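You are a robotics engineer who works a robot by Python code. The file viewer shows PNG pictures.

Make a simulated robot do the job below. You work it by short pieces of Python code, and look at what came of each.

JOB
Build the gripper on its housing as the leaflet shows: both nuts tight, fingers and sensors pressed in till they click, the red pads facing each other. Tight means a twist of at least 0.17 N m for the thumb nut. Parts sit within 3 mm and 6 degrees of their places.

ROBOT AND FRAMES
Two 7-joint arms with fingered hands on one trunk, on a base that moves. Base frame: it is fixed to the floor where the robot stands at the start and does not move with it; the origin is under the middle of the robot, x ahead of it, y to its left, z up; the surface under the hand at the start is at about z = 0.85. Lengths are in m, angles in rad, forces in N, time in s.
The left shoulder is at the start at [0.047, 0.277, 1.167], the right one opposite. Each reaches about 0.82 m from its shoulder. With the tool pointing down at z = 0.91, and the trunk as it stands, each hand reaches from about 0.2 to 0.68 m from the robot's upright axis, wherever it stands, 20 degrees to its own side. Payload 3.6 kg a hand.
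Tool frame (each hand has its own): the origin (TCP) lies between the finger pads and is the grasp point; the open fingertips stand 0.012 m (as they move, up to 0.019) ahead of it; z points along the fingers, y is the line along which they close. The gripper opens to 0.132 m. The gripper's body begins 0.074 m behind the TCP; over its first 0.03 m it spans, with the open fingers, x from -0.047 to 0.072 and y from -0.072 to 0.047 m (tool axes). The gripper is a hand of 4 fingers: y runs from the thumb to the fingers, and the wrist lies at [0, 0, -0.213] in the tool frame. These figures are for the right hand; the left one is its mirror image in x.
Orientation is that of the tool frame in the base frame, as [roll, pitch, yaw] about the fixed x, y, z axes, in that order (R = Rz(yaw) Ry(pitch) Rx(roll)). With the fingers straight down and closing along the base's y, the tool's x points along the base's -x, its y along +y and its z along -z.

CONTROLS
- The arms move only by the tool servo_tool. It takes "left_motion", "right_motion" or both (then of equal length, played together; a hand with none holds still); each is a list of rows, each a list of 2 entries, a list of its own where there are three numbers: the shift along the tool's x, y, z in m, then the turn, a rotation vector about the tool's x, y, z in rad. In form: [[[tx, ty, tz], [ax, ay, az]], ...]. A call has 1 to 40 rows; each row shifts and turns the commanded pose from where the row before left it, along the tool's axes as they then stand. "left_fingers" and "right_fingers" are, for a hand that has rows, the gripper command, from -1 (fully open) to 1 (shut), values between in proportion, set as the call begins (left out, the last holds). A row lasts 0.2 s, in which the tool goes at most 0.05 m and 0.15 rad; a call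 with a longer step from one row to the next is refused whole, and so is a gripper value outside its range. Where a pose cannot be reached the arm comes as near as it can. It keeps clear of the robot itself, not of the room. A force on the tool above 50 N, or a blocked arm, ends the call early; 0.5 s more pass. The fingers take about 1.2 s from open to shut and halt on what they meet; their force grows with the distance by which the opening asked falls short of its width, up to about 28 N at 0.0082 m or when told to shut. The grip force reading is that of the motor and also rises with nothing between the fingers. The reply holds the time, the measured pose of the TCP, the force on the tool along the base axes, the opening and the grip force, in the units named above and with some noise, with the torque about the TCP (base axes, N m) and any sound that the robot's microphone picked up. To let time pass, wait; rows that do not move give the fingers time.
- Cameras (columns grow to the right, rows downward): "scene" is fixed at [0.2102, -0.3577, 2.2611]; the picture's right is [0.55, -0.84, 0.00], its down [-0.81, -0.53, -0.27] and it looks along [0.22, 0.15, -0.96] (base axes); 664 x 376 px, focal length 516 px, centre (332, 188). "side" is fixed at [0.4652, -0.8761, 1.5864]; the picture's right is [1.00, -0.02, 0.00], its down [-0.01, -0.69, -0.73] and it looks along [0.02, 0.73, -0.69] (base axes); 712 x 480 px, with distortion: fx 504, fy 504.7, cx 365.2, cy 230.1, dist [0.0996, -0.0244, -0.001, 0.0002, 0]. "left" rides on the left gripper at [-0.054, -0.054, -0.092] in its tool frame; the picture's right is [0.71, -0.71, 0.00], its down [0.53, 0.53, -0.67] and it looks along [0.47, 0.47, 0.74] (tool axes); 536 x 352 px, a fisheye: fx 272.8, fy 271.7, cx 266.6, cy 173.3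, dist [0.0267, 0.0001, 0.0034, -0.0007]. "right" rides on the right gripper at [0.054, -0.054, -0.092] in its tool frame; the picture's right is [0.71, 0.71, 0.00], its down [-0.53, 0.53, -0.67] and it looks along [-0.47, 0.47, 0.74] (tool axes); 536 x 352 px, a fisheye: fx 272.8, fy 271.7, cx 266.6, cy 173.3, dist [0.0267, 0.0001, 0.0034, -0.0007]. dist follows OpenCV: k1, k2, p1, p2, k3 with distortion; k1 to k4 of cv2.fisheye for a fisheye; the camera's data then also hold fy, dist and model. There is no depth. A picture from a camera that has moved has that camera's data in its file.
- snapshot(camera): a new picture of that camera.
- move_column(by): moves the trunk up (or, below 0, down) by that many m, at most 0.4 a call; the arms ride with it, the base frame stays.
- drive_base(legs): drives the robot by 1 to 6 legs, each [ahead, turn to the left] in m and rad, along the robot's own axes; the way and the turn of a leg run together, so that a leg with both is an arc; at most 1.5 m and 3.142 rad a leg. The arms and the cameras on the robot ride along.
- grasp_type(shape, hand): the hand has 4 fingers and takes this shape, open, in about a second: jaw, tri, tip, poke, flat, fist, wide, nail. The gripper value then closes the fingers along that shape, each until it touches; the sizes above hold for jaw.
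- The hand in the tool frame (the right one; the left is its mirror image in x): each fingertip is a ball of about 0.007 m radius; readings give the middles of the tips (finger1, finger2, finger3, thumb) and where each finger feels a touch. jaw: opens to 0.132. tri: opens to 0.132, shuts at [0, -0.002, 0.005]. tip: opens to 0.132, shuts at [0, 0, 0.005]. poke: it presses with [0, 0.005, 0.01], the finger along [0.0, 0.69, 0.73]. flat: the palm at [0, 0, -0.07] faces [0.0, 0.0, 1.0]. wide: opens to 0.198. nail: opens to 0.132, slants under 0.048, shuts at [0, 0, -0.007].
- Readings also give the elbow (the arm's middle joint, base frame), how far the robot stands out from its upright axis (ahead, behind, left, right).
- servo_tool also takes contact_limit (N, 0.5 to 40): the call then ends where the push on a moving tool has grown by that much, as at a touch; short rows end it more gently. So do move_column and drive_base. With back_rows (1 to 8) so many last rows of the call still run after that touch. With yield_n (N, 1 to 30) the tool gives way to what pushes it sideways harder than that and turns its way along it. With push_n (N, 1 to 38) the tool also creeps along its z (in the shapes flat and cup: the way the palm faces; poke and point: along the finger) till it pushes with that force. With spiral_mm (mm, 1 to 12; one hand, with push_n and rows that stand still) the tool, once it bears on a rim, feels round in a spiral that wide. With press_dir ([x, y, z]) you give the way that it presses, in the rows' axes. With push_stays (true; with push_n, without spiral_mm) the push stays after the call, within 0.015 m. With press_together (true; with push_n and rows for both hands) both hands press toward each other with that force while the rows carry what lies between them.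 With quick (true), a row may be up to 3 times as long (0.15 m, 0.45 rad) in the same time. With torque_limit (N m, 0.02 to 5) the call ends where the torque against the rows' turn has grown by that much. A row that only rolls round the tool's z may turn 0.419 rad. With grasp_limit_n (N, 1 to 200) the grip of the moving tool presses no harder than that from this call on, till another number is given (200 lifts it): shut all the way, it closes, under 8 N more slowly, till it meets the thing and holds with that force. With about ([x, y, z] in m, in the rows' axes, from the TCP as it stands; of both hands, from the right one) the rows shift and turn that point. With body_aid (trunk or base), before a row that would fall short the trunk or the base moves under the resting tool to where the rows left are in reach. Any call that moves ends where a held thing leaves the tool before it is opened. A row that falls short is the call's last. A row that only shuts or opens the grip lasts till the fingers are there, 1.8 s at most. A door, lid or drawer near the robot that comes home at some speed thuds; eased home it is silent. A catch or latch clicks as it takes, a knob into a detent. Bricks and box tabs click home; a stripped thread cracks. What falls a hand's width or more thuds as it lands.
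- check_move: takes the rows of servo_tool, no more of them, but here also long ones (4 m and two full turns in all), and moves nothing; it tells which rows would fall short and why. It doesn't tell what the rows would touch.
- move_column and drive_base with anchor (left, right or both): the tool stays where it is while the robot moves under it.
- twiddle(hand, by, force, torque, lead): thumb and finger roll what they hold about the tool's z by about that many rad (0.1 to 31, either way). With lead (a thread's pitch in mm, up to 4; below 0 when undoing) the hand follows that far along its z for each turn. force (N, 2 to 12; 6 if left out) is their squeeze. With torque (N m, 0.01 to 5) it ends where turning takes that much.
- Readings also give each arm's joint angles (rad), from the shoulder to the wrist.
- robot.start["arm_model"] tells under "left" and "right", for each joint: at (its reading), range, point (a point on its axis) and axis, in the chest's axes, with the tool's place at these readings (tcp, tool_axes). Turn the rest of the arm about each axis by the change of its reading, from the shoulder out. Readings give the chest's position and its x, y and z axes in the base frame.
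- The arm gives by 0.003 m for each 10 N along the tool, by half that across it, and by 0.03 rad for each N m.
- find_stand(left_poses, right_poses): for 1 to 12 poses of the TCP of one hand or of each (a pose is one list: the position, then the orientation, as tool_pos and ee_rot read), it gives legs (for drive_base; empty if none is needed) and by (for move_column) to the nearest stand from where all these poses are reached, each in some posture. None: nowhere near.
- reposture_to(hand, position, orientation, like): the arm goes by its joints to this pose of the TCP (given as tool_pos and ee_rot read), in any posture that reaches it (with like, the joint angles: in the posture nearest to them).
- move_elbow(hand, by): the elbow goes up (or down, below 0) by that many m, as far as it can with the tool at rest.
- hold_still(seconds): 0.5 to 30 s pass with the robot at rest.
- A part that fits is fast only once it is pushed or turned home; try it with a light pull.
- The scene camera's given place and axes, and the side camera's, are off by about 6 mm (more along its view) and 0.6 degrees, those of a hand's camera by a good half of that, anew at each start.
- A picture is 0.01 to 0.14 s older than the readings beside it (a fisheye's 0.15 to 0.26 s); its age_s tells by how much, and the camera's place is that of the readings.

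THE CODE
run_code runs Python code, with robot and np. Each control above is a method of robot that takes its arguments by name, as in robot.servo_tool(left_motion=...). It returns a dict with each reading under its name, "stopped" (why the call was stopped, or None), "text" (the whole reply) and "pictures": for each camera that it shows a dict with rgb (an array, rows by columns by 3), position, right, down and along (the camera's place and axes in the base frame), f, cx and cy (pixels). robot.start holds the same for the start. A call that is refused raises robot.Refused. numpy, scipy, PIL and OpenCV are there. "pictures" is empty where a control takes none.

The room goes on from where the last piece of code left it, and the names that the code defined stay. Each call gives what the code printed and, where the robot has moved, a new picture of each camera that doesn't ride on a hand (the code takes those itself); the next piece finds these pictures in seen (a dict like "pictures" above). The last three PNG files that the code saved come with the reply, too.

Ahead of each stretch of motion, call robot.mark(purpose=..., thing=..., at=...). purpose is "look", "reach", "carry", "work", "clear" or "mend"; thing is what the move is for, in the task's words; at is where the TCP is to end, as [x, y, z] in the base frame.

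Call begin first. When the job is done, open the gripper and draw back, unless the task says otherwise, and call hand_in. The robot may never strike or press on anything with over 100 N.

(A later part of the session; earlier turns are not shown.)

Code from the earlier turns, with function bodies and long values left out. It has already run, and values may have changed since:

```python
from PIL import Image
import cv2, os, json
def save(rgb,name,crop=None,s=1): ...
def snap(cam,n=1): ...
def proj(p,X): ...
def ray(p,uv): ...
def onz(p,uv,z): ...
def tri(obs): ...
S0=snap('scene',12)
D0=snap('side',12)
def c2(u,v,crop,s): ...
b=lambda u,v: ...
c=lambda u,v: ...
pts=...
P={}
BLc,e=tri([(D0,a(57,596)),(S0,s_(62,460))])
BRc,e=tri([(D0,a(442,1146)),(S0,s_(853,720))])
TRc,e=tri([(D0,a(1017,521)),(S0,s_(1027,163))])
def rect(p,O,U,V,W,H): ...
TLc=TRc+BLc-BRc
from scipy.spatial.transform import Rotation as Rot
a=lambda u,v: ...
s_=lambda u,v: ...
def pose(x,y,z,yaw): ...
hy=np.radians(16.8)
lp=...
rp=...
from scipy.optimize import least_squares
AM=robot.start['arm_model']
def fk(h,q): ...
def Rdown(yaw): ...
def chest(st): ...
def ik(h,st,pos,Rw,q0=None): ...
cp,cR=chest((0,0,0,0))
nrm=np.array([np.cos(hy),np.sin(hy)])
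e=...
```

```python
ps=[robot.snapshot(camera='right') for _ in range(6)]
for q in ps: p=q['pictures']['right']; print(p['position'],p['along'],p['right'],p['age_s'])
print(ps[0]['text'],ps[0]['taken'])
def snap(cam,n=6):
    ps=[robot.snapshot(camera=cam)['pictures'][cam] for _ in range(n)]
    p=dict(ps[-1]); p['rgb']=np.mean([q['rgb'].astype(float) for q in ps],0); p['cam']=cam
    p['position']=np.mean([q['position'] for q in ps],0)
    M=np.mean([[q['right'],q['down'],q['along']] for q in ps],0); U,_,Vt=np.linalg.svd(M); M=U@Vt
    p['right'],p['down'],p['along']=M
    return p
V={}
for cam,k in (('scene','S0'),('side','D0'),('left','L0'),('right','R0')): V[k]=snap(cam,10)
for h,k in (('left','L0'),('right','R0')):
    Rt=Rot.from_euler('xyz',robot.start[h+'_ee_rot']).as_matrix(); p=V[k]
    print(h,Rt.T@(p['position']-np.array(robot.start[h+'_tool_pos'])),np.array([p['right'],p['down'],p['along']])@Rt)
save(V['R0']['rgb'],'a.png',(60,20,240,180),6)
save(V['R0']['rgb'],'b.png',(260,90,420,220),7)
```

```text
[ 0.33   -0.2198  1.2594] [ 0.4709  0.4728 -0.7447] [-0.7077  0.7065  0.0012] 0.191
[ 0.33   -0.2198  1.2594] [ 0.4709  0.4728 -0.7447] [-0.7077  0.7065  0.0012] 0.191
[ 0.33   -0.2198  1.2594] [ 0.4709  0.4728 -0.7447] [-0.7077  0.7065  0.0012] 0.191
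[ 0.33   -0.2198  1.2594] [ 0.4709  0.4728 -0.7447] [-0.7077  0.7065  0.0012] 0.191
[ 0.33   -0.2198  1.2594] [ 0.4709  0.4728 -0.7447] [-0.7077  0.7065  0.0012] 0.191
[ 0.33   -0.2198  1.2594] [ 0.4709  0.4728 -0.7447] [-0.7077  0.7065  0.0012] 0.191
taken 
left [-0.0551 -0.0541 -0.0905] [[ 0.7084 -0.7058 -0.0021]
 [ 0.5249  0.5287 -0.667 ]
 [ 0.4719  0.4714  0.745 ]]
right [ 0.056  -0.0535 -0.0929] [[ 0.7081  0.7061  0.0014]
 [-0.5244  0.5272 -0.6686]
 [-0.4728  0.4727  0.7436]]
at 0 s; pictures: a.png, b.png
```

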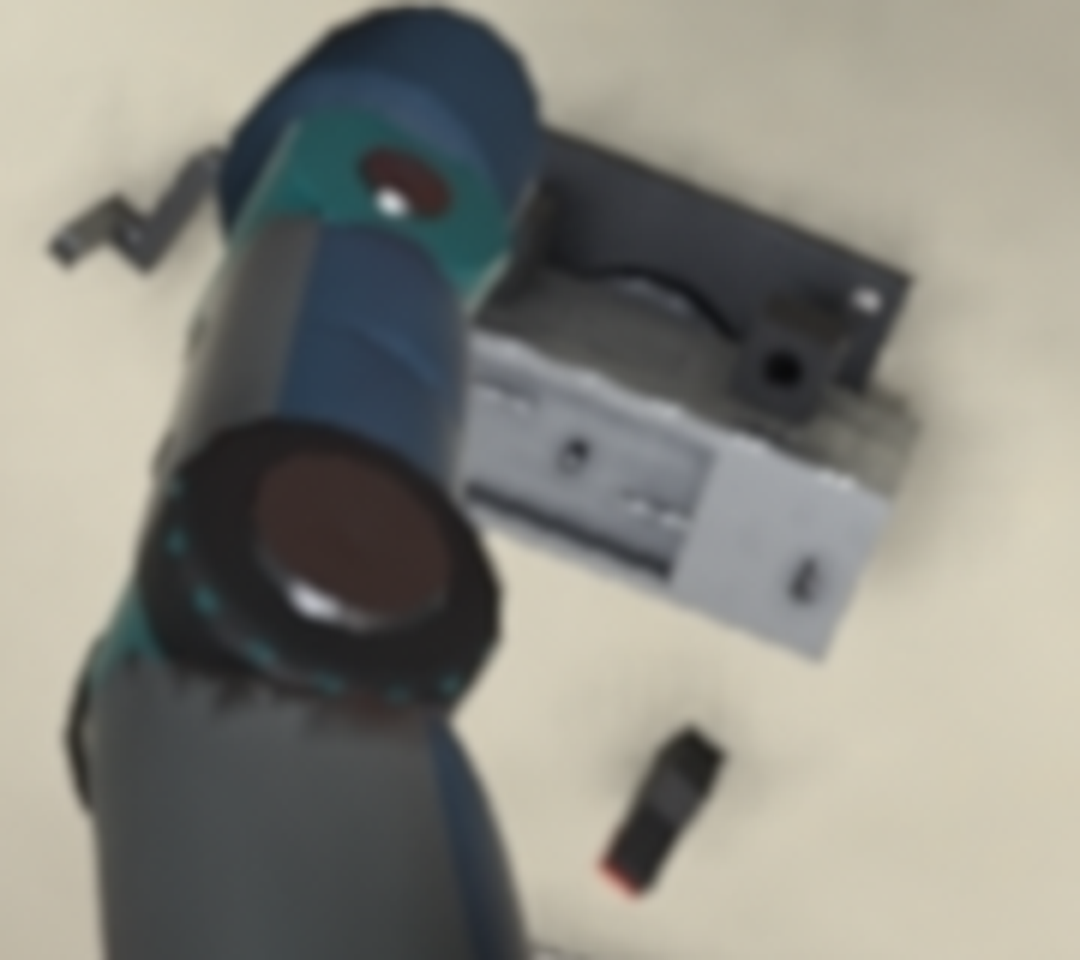

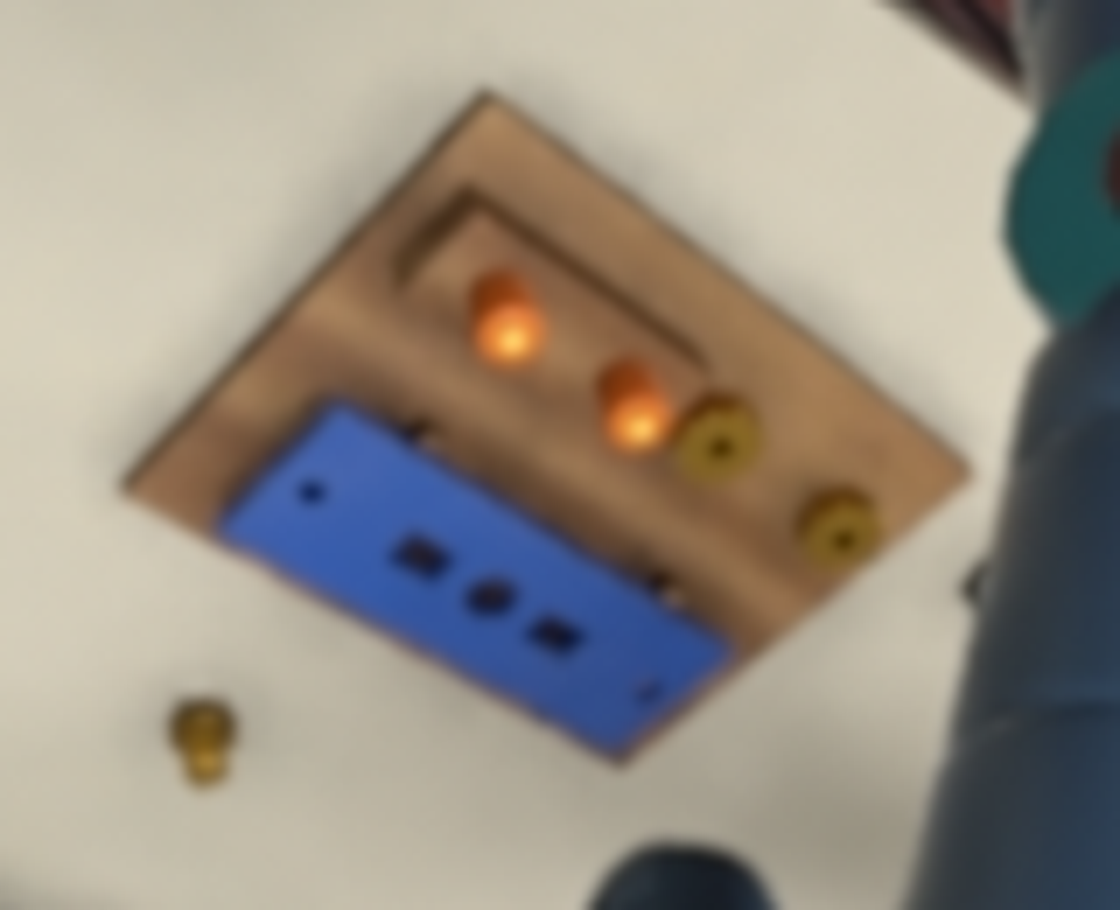

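```python
robot.mark(purpose='reach',thing='pinion',at=[0.6045,0.122,0.865])
def st(r,h=None):
    print('t',r['clock'],'stopped',r['stopped'])
    for k in ([h] if h else ['left','right']):
        print(' ',k,r[k+'_tool_pos'],r[k+'_ee_rot'],'F',r[k+'_wrist_force'],'M',r[k+'_moment'],'w',r[k+'_width'],'g',r[k+'_gripper_force'])
RD=[]
r=robot.drive_base(legs=[[0,-0.95]]); st(r); print(r['text'])
V['L1']=snap('left'); V['R1']=snap('right'); RD.append((r,V['L1'],V['R1']))
if not r['stopped']:
    r=robot.drive_base(legs=[[0.26,0]]); st(r); print(r['robot x, y, heading'])
    V['L2']=snap('left'); V['R2']=snap('right'); RD.append((r,V['L2'],V['R2']))
if not r['stopped']:
    r=robot.drive_base(legs=[[0,0.2-r['robot x, y, heading'][2]]]); st(r); print(r['robot x, y, heading'])
    V['L3']=snap('left'); V['R3']=snap('right'); RD.append((r,V['L3'],V['R3']))
    save(V['L1']['rgb'],'a.png',s=2); save(V['L3']['rgb'],'b.png',s=2); save(V['R3']['rgb'],'c.png',s=2)
```

```text
t 3.2 stopped None
  left [0.4366, -0.2087, 1.1203] [-3.141, -0.004, 2.196] F [0.0, 0.2, 0.2] M [-0.02, 0.01, -0.01] w 0.1321 g 0.1
  right [0.1266, -0.3869, 1.1683] [-3.14, 0.0, 2.195] F [0.2, -0.7, 0.4] M [-0.02, 0.02, -0.02] w 0.1319 g 0.0
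clock: 3.2
left_tool_pos: [0.4366, -0.2087, 1.1203]
left_ee_rot: [-3.141, -0.004, 2.196]
left_wrist_force: [0.0, 0.2, 0.2]
left_moment: [-0.02, 0.01, -0.01]
left_width: 0.1321
left_gripper_force: 0.1
left_shape: jaw
left_fingertips: [[-0.0738, -0.0003, 0.0052], [-0.001, 0.0736, 0.0056], [0.073, -0.0005, 0.0042], [-0.0001, -0.073, 0.0049]]
left_joint angles: [1.576, 0.951, -0.909, 1.799, -1.306, 1.922, -0.316]
left_elbow: [0.5732, 0.0247, 1.2256]
right_tool_pos: [0.1266, -0.3869, 1.1683]
right_ee_rot: [-3.14, 0.0, 2.195]
right_wrist_force: [0.2, -0.7, 0.4]
right_moment: [-0.02, 0.02, -0.02]
right_width: 0.1319
right_gripper_force: 0.0
right_shape: jaw
right_fingertips: [[0.0719, -0.0005, 0.0044], [0.0001, 0.0726, 0.0055], [-0.0716, 0.0002, 0.0052], [-0.0003, -0.0728, 0.0049]]
right_joint angles: [1.658, 0.901, -0.819, 1.826, 1.946, -2.012, -0.161]
right_elbow: [-0.1131, -0.4749, 1.2494]
trunk travel left (down, up): [-0.425, 0.251]
robot x, y, heading: [0.0371, 0.0194, -0.95]
stands out: [0.502, 0.258, 0.504, 0.486]
chest position: [0.0433, 0.0181, 1.1476]
chest axes: [[0.5841, -0.8112, -0.0289], [0.8115, 0.5843, 0.0], [0.0169, -0.0235, 0.9996]]
t 5.6 stopped None
  left [0.5887, -0.4284, 1.1206] [-3.141, -0.002, 2.19] F [0.1, -0.7, 0.0] M [-0.02, -0.04, -0.02] w 0.1321 g 0.0
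  right [0.2783, -0.6062, 1.1661] [-3.141, -0.002, 2.19] F [0.8, 0.3, -0.1] M [0.03, 0.0, 0.02] w 0.1319 g 0.0
[0.1917, -0.1933, -0.949]
t 9.2 stopped None
  left [0.5858, 0.0163, 1.1196] [3.14, -0.001, -2.961] F [0.3, 0.4, 0.1] M [-0.01, 0.0, 0.02] w 0.1321 g 0.1
  right [0.6144, -0.3402, 1.1674] [-3.14, -0.002, -2.962] F [0.0, 0.1, 0.4] M [-0.02, 0.04, -0.02] w 0.1319 g 0.1
[0.2063, -0.2408, 0.181]
at 9 s; pictures: scene, side, a.png, b.png, c.png
```

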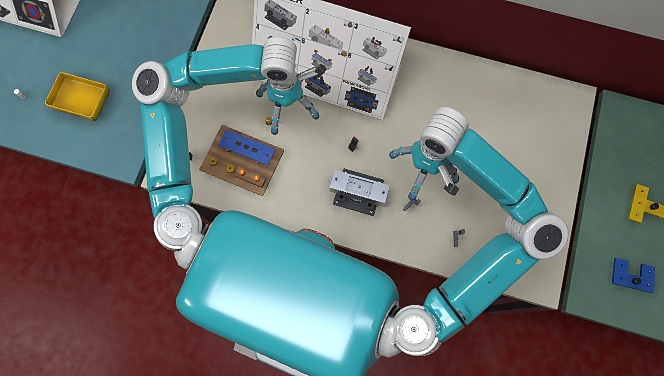

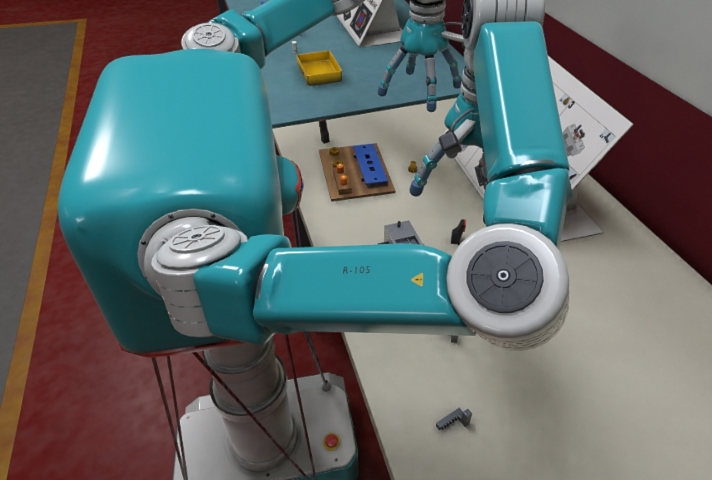

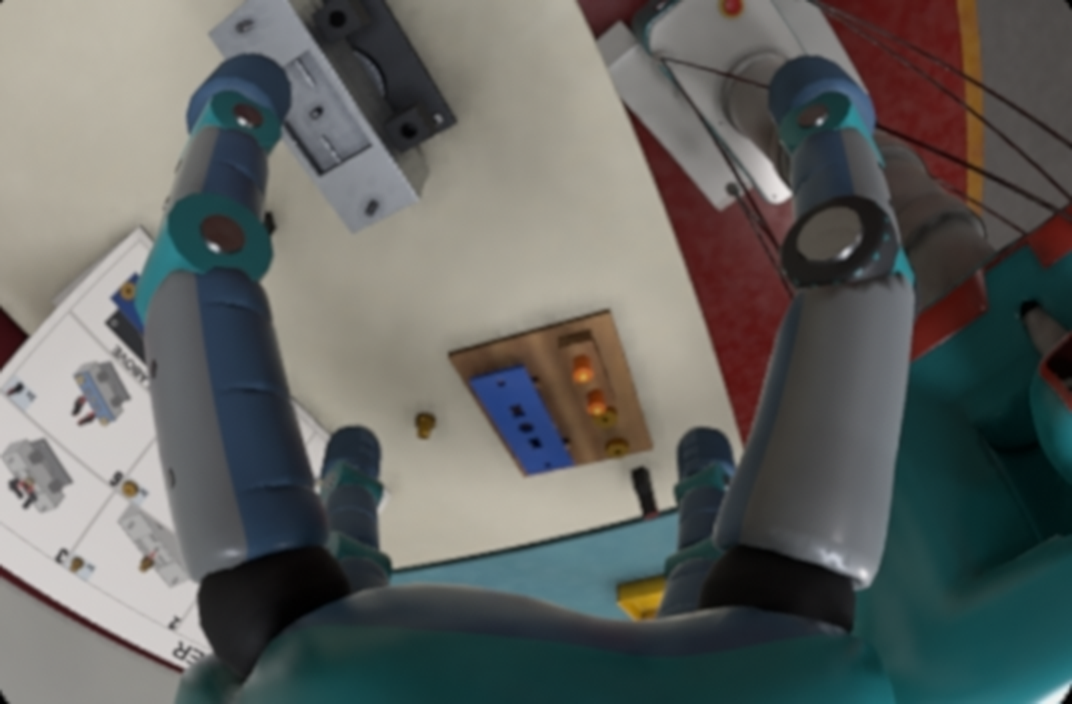

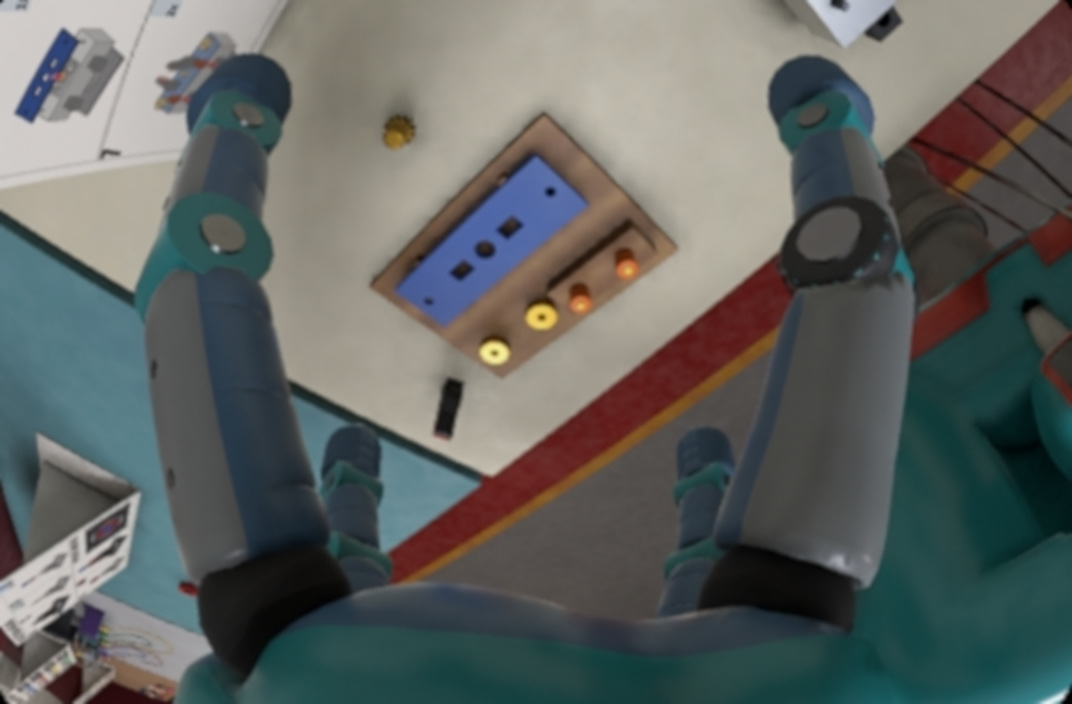

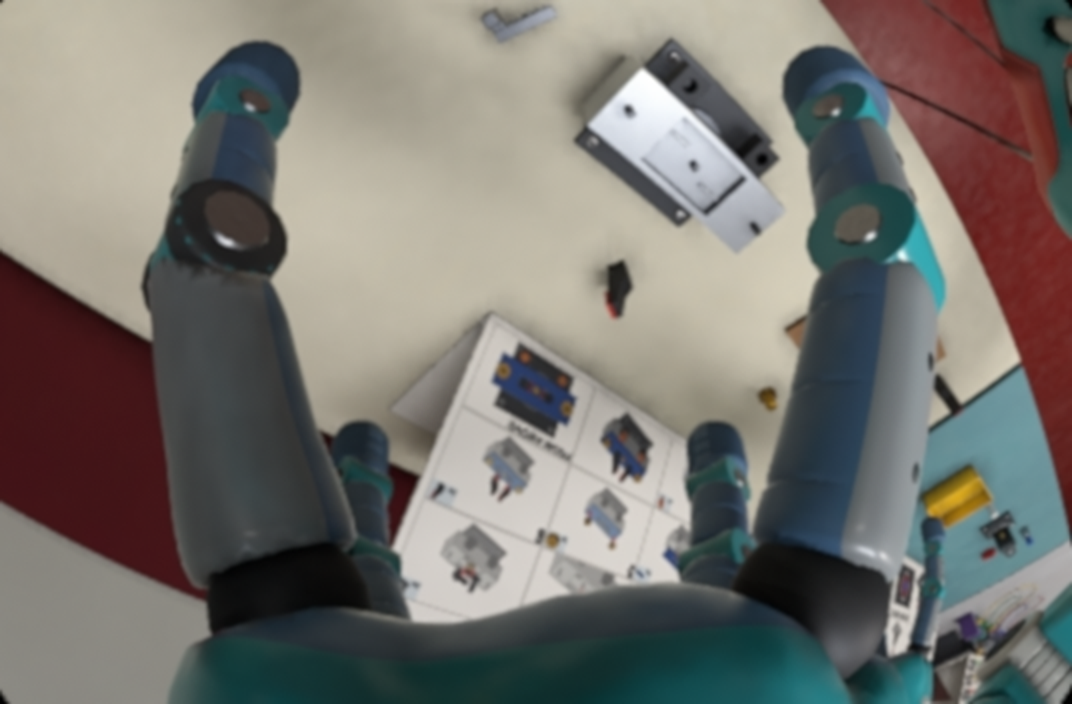

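```python
from PIL import ImageDraw
V['S3']=snap('scene'); V['D3']=snap('side')
def view(p,name,crop=None,s=2,pts=None,lines=None,gain=1.0,gamma=1.0,grid=None):
    rgb=np.clip(255*(np.clip(p['rgb'],0,255)/255*gain)**gamma,0,255).astype(np.uint8)
    if crop is None: crop=(0,0,rgb.shape[1],rgb.shape[0])
    crop=tuple(int(round(c)) for c in crop)
    im=Image.fromarray(rgb).crop(crop); im=im.resize((int(im.width*s),int(im.height*s)),Image.BICUBIC); d=ImageDraw.Draw(im)
    T=lambda uv:((uv[0]-crop[0]+.5)*s-.5,(uv[1]-crop[1]+.5)*s-.5)
    if grid:
        for u in range((crop[0]//grid+1)*grid,crop[2],grid): x=T((u,0))[0]; d.line([(x,0),(x,8)],fill=(255,255,0)); d.text((x+2,8),str(u),fill=(255,255,0))
        for v in range((crop[1]//grid+1)*grid,crop[3],grid): y=T((0,v))[1]; d.line([(0,y),(8,y)],fill=(255,255,0)); d.text((10,y-4),str(v),fill=(255,255,0))
    for ln in (lines or []):
        col=(0,255,0)
        if isinstance(ln,tuple): ln,col=ln
        d.line([T(q) for q in proj(p,ln)],fill=col,width=1)
    for k,X in (pts or {}).items():
        x,y=T(proj(p,X)[0]); d.line([(x-5,y),(x+5,y)],fill=(255,0,0)); d.line([(x,y-5),(x,y+5)],fill=(255,0,0)); d.text((x+5,y+3),str(k),fill=(255,0,255))
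    if name: im.save(name)
    return im
def tile(ims,name,cols=2):
    w=max(i.width for i in ims); h=max(i.height for i in ims); rows=(len(ims)+cols-1)//cols
    o=Image.new('RGB',(w*cols,h*rows))
    for n,i in enumerate(ims): o.paste(i,((n%cols)*w,(n//cols)*h))
    o.save(name)
view(V['L2'],'a.png',pts=P); view(V['R1'],'b.png',pts=P); view(V['R2'],'c.png',pts=P)
for r,l,rr in RD:
    for h,p in (('left',l),('right',rr)):
        Rt=Rot.from_euler('xyz',r[h+'_ee_rot']).as_matrix()
        print(h,Rt.T@(p['position']-np.array(r[h+'_tool_pos'])),(np.array([p['right'],p['down'],p['along']])@Rt).ravel())
```

```text
left [-0.0534 -0.0532 -0.0919] [ 0.7076 -0.7066  0.0021  0.5275  0.5263 -0.6669  0.4702  0.473   0.7451]
right [ 0.0545 -0.0539 -0.0908] [ 0.7078  0.7064 -0.0026 -0.5271  0.5256 -0.6678 -0.4704  0.474   0.7443]
left [-0.0546 -0.0536 -0.0926] [ 0.7067 -0.7076  0.001   0.5265  0.525  -0.6687  0.4726  0.473   0.7435]
right [ 0.0563 -0.0555 -0.0941] [ 0.708   0.7063 -0.0015 -0.5255  0.5253 -0.6692 -0.4718  0.4746  0.7431]
left [-0.0556 -0.0544 -0.0924] [ 0.7067 -0.7075 -0.0013  0.5254  0.5261 -0.6687  0.4738  0.4719  0.7435]
right [ 0.0542 -0.0536 -0.0923] [ 0.7077  0.7065 -0.0026 -0.5264  0.5247 -0.669  -0.4713  0.4748  0.7432]
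at 9 s; pictures: a.png, b.png, c.png
```

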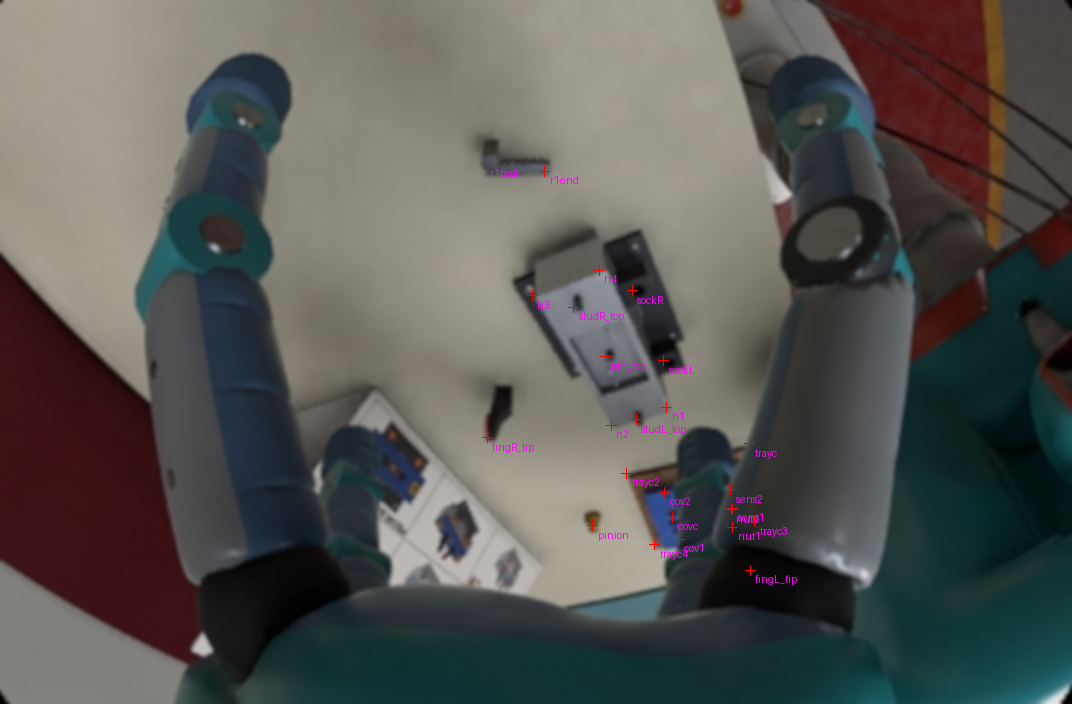

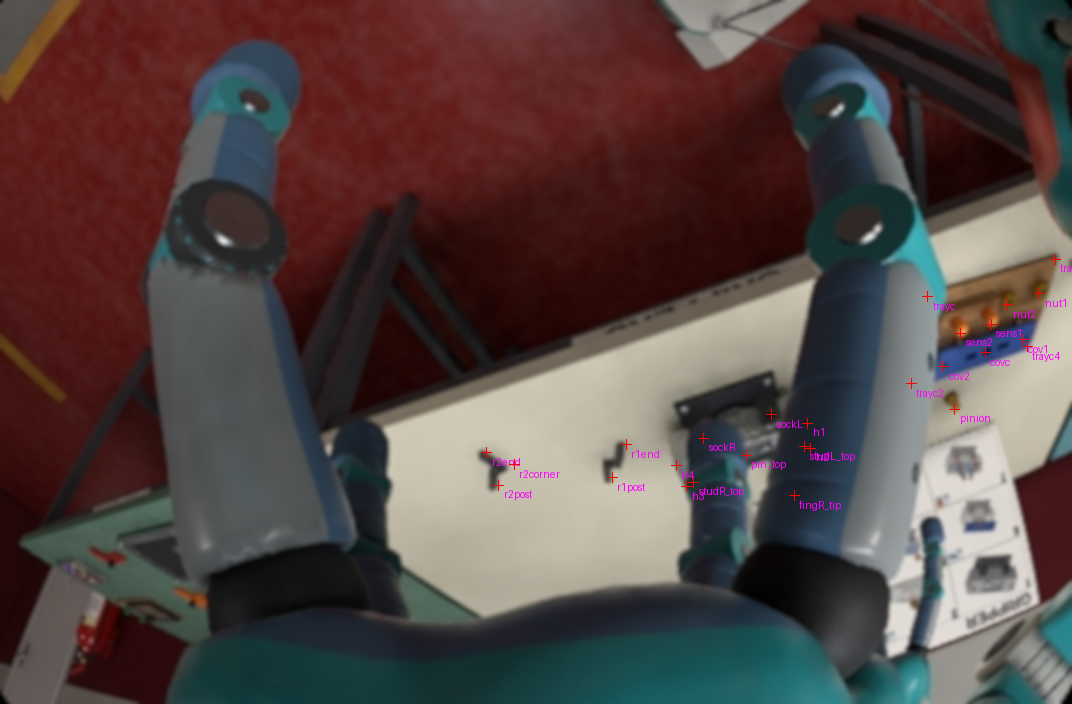

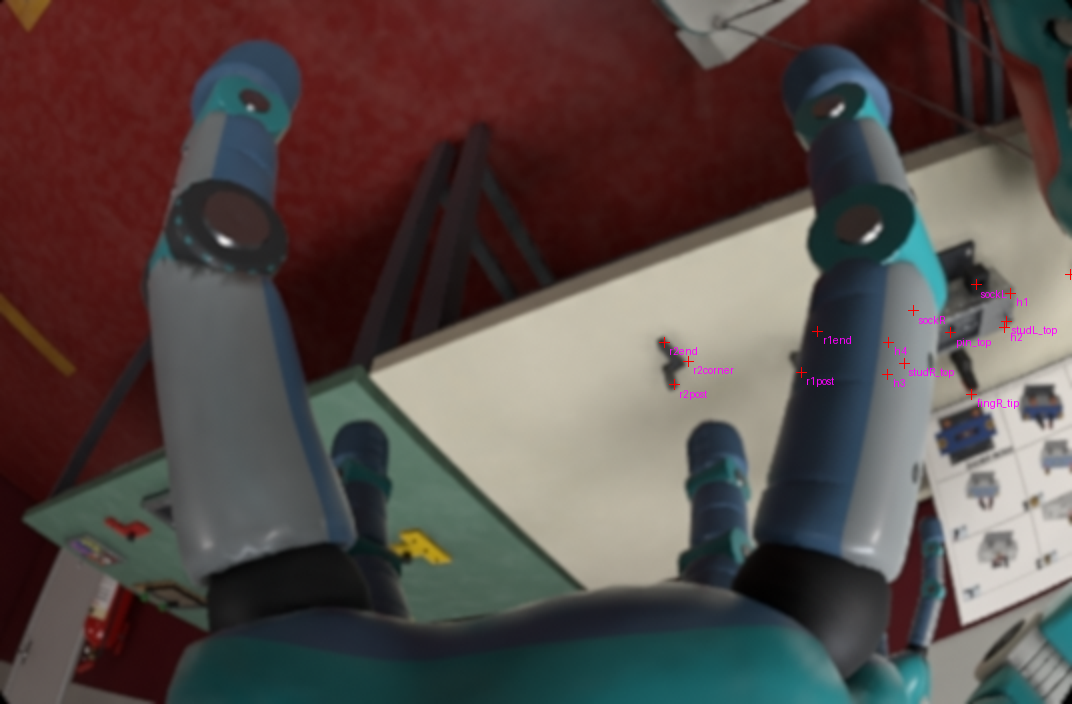

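```python
_a=np.radians(41.95); s2=np.sqrt(.5)
MC={'right':np.array([[s2,s2,0],[-s2*np.cos(_a),s2*np.cos(_a),-np.sin(_a)],[-s2*np.sin(_a),s2*np.sin(_a),np.cos(_a)]]),
    'left':np.array([[s2,-s2,0],[s2*np.cos(_a),s2*np.cos(_a),-np.sin(_a)],[s2*np.sin(_a),s2*np.sin(_a),np.cos(_a)]])}
PC={'right':np.array([0.0543,-0.0543,-0.0922]),'left':np.array([-0.0543,-0.0543,-0.0922])}
def tool_of(p,h=None):
    h=h or p['cam']; Mw=np.array([p['right'],p['down'],p['along']]); U,_,Vt=np.linalg.svd(Mw); Rt=(U@Vt).T@MC[h]
    return p['position']-Rt@PC[h],Rt
def tool(h): return tool_of(robot.snapshot(camera=h)['pictures'][h],h)
def Rth(th): return Rdown(np.pi+th)     # fingers down, th=0: tool y along +y
def th_of(Rt): return np.arctan2(-Rt[0,1],Rt[1,1])
def tilt_of(Rt): return Rt[:2,2]
def path(p0,R0,wps,R1=None,v=0.04,w=0.13,rad=0.04,n=None,rwin=(0,1),acc=0.012):
    pts=[np.array(p0,float)]+[np.array(q,float) for q in wps]; d=[pts[0]]
    for i in range(1,len(pts)-1):
        a,b,c=pts[i-1],pts[i],pts[i+1]; la=np.linalg.norm(b-a); lc=np.linalg.norm(c-b)
        ra=min(rad,la*(0.5 if i>1 else 0.7)); rc=min(rad,lc*(0.5 if i<len(pts)-2 else 0.7))
        A=b+(a-b)/la*ra; C=b+(c-b)/lc*rc
        for t in np.linspace(0,1,12): d.append((1-t)**2*A+2*t*(1-t)*b+t*t*C)
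    d.append(pts[-1]); d=np.array(d); s=np.r_[0,np.cumsum(np.linalg.norm(np.diff(d,axis=0),axis=1))]; Ln=max(s[-1],1e-9)
    rv=Rot.from_matrix(R0.T@(R0 if R1 is None else R1)).as_rotvec() if not (isinstance(R1,np.ndarray) and R1.shape==(3,)) else R1
    def gen(n):
        k=min(3,max(1,n//3)); wt=np.minimum(1,np.minimum(np.arange(1,n+1),np.arange(n,0,-1))/(k+1.0)); f=np.r_[0,np.cumsum(wt)]/wt.sum()
        Ps=np.stack([np.interp(f*Ln,s,d[:,j]) for j in range(3)],1); g=np.clip((f-rwin[0])/(rwin[1]-rwin[0]),0,1)
        Rs=[R0@Rot.from_rotvec(rv*x).as_matrix() for x in g]
        return [[(Rs[i].T@(Ps[i+1]-Ps[i])).tolist(),(rv*(g[i+1]-g[i])).tolist()] for i in range(n)]
    if n: return gen(n)
    for n in range(1,41):
        rows=gen(n)
        if max(np.linalg.norm(q[0]) for q in rows)<=v and max(np.linalg.norm(q[1]) for q in rows)<=w: break
    return rows
LOG=[]
def go(left=None,right=None,**kw):
    # each: dict(wps=[...],R=..., f=fingers, plus path options)
    spec={h:s for h,s in (('left',left),('right',right)) if s}; cur={h:tool(h) for h in spec}
    def mk(h,n=None):
        s=spec[h]; o={k:s[k] for k in s if k not in('wps','R','f')}; 
        if n: o['n']=n
        return path(*cur[h],s['wps'],s.get('R'),**o)
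    n=max(len(mk(h)) for h in spec); a={}
    for h in spec:
        a[h+'_motion']=mk(h,n)
    if kw.pop('check',False): return robot.check_move(**a)
    for h in spec:
        if spec[h].get('f') is not None: a[h+'_fingers']=float(spec[h]['f'])
    r=robot.servo_tool(**a,**kw); rep(r,list(spec)); return r
def rep(r,hs):
    print('t',r['clock'],'stopped:',r['stopped'])
    extra=[l for l in r['text'].split('\n') if not l.startswith(('left_','right_','clock','trunk','robot x','stands','chest'))]
    if extra: print('  ',extra)
    for h in ('left','right'):
        p,Rt=tool(h); LOG.append((h,p,Rt,r[h+'_tool_pos'],r[h+'_ee_rot']))
        if h in hs: print('  ',h,p,'th %.2f'%np.degrees(th_of(Rt)),'tilt',tilt_of(Rt),'F',r[h+'_wrist_force'],'M',r[h+'_moment'],'w',r[h+'_width'],'g',r[h+'_gripper_force'])
def fcmd(w): return float(np.clip(1-2*w/0.132,-1,1))
s_=lambda u,v:c2(u,v,(390,185),12)
for A,B in (((168,298),(285,160)),((790,742),(783,552))):
    d=onz(S0,s_(*B),0.85)-onz(S0,s_(*A),0.85); print(np.degrees(np.arctan2(d[1],d[0])),np.linalg.norm(d))
HY=np.radians(16.8)
spL=dict(wps=[[0.6045,0.122,0.98],[0.6045,0.122,0.905]],R=Rth(HY),f=fcmd(0.06),rad=0.08)
spR=dict(wps=[[0.632,-0.367,0.98],[0.632,-0.367,0.905]],R=Rth(np.radians(-8)),f=fcmd(0.05),rad=0.08)
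print(go(left=spL,right=spR,check=True)['text'])
```

```text
-7.7015513738511805 0.04398696042631815
31.524247091557857 0.04419813170306013
every row is in reach
left fingertips at the last pose, as now bent (base frame): [[0.674, 0.142, 0.902], [0.583, 0.191, 0.901], [0.534, 0.1, 0.901], [0.625, 0.051, 0.902]]
right fingertips at the last pose, as now bent (base frame): [[0.56, -0.358, 0.901], [0.642, -0.297, 0.902], [0.703, -0.378, 0.902], [0.622, -0.441, 0.902]]
at 9 s; pictures: scene, side
```

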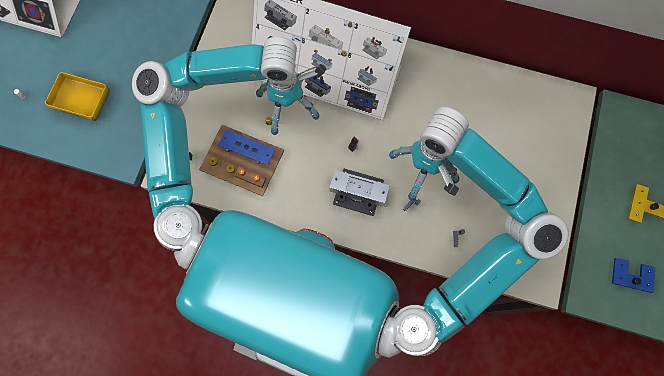

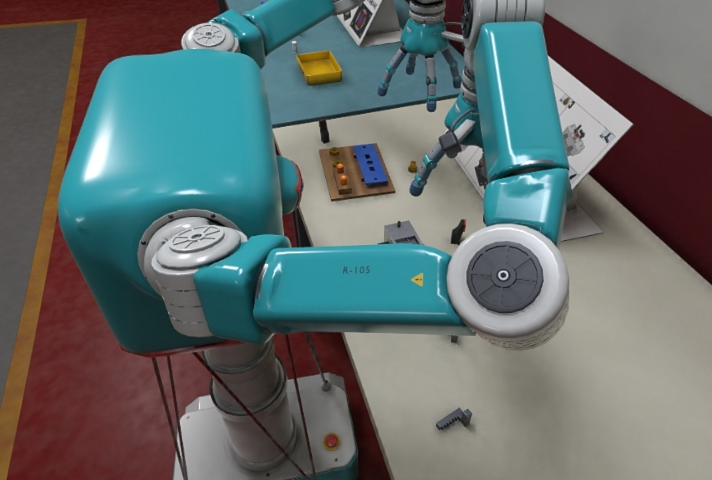

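```python
robot.mark(purpose='reach',thing='pinion (left hand) and first rack (right hand)',at=[0.6045,0.122,0.905])
r=robot.grasp_type(shape='tip',hand='right'); print(r['right_fingertips'])
r=go(left=spL,right=spR); print(r['left_fingertips'],r['right_fingertips'],r['left_joint angles'],r['right_joint angles'])
V['L4']=snap('left'); V['R4']=snap('right')
view(V['L4'],'a.png',pts=P); view(V['R4'],'b.png',pts=P)
```

```text
[[0.0962, -0.0001, -0.009], [0.0001, 0.0726, 0.0055], [-0.0958, 0.0003, -0.0096], [-0.0003, -0.0728, 0.0049]]
t 13.4 stopped: None
   ["left joints allow a turn about the tool's z of: [2.443, -3.491]", "right joints allow a turn about the tool's z of: [2.967, -2.967]"]
   left [0.6043 0.1201 0.908 ] th 16.44 tilt [0.0023 0.0007] F [1.3, 0.8, 0.6] M [0.02, 0.01, 0.01] w 0.0596 g 0.1
   right [ 0.6283 -0.3667  0.9081] th -8.17 tilt [0.0016 0.0042] F [-0.4, 0.3, -0.6] M [0.02, -0.01, 0.0] w 0.0499 g 0.1
[[-0.037, -0.0004, 0.0055], [0.0001, 0.036, 0.0044], [0.0367, -0.0002, 0.0047], [0.0004, -0.0367, 0.0057]] [[0.0962, -0.0001, -0.009], [-0.0003, 0.0308, 0.0052], [-0.0958, 0.0003, -0.0096], [0.0002, -0.0326, 0.0049]] [1.203, 1.131, -1.182, 1.826, -1.628, 1.478, -0.525] [1.292, 0.988, -1.26, 2.058, 1.482, -1.482, 0.08]
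at 13 s; pictures: scene, side, a.png, b.png
```

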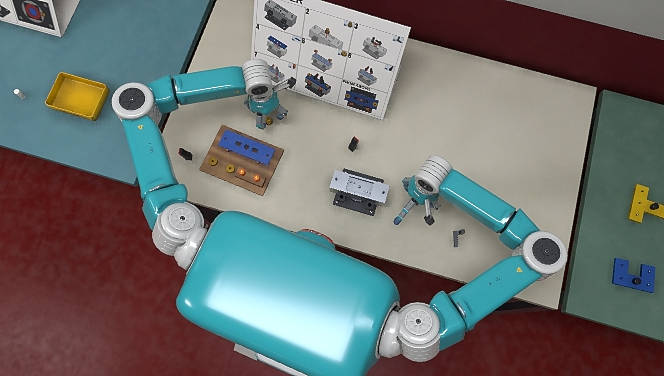

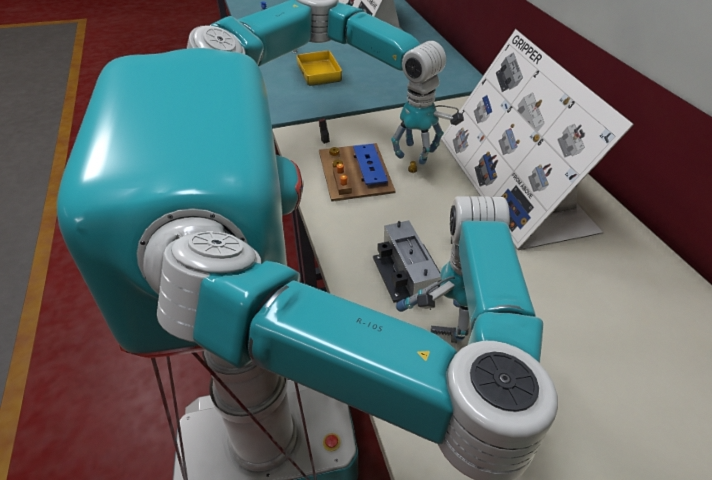

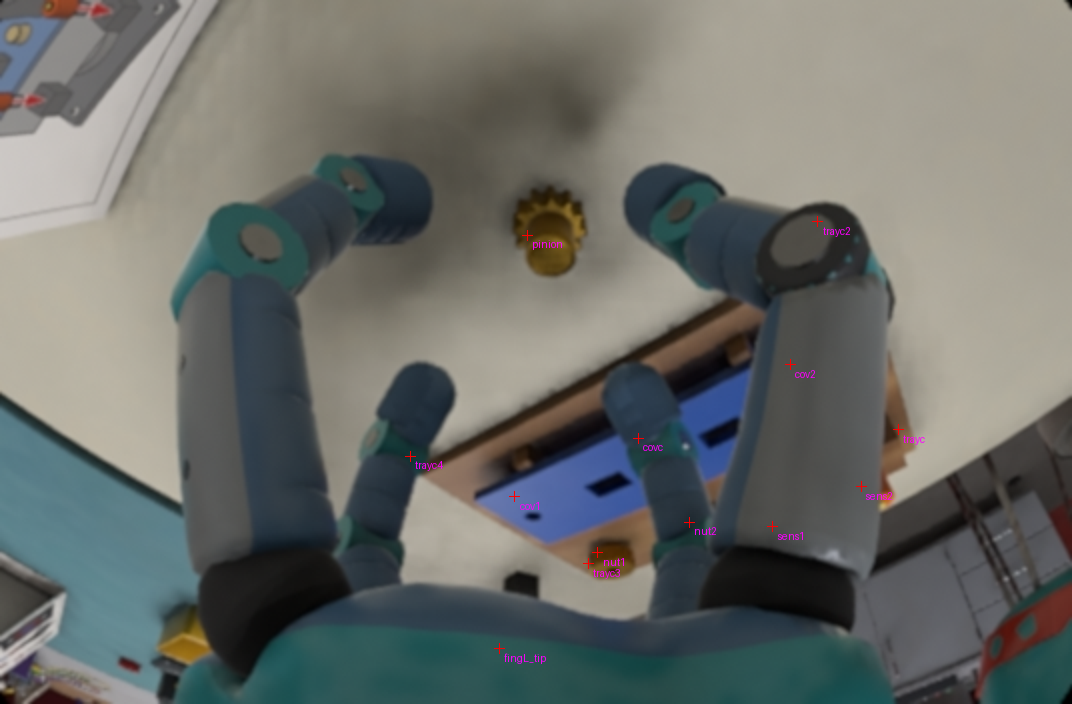

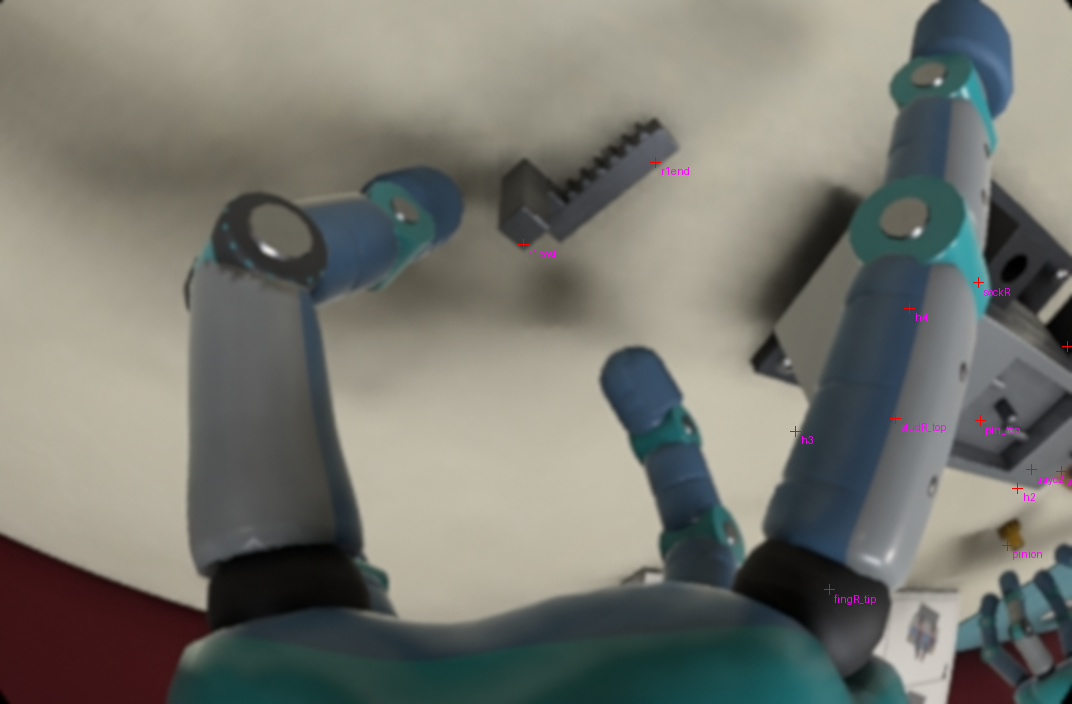

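```python
tile([view(V['L4'],None,(245,80,305,150),10,grid=10),view(V['R4'],None,(240,50,350,135),8,grid=10,gamma=0.8)],'a.png')
tile([view(V['L3'],None,(175,45,350,200),5,grid=20),view(V['L1'],None,(95,0,240,125),6,grid=20)],'b.png')
tile([view(V['R3'],None,(230,0,400,165),5,grid=20),view(V['R4'],None,(436,90,536,290),5,grid=20,gamma=0.8)],'c.png')
```

```text
at 13 s; pictures: a.png, b.png, c.png
```

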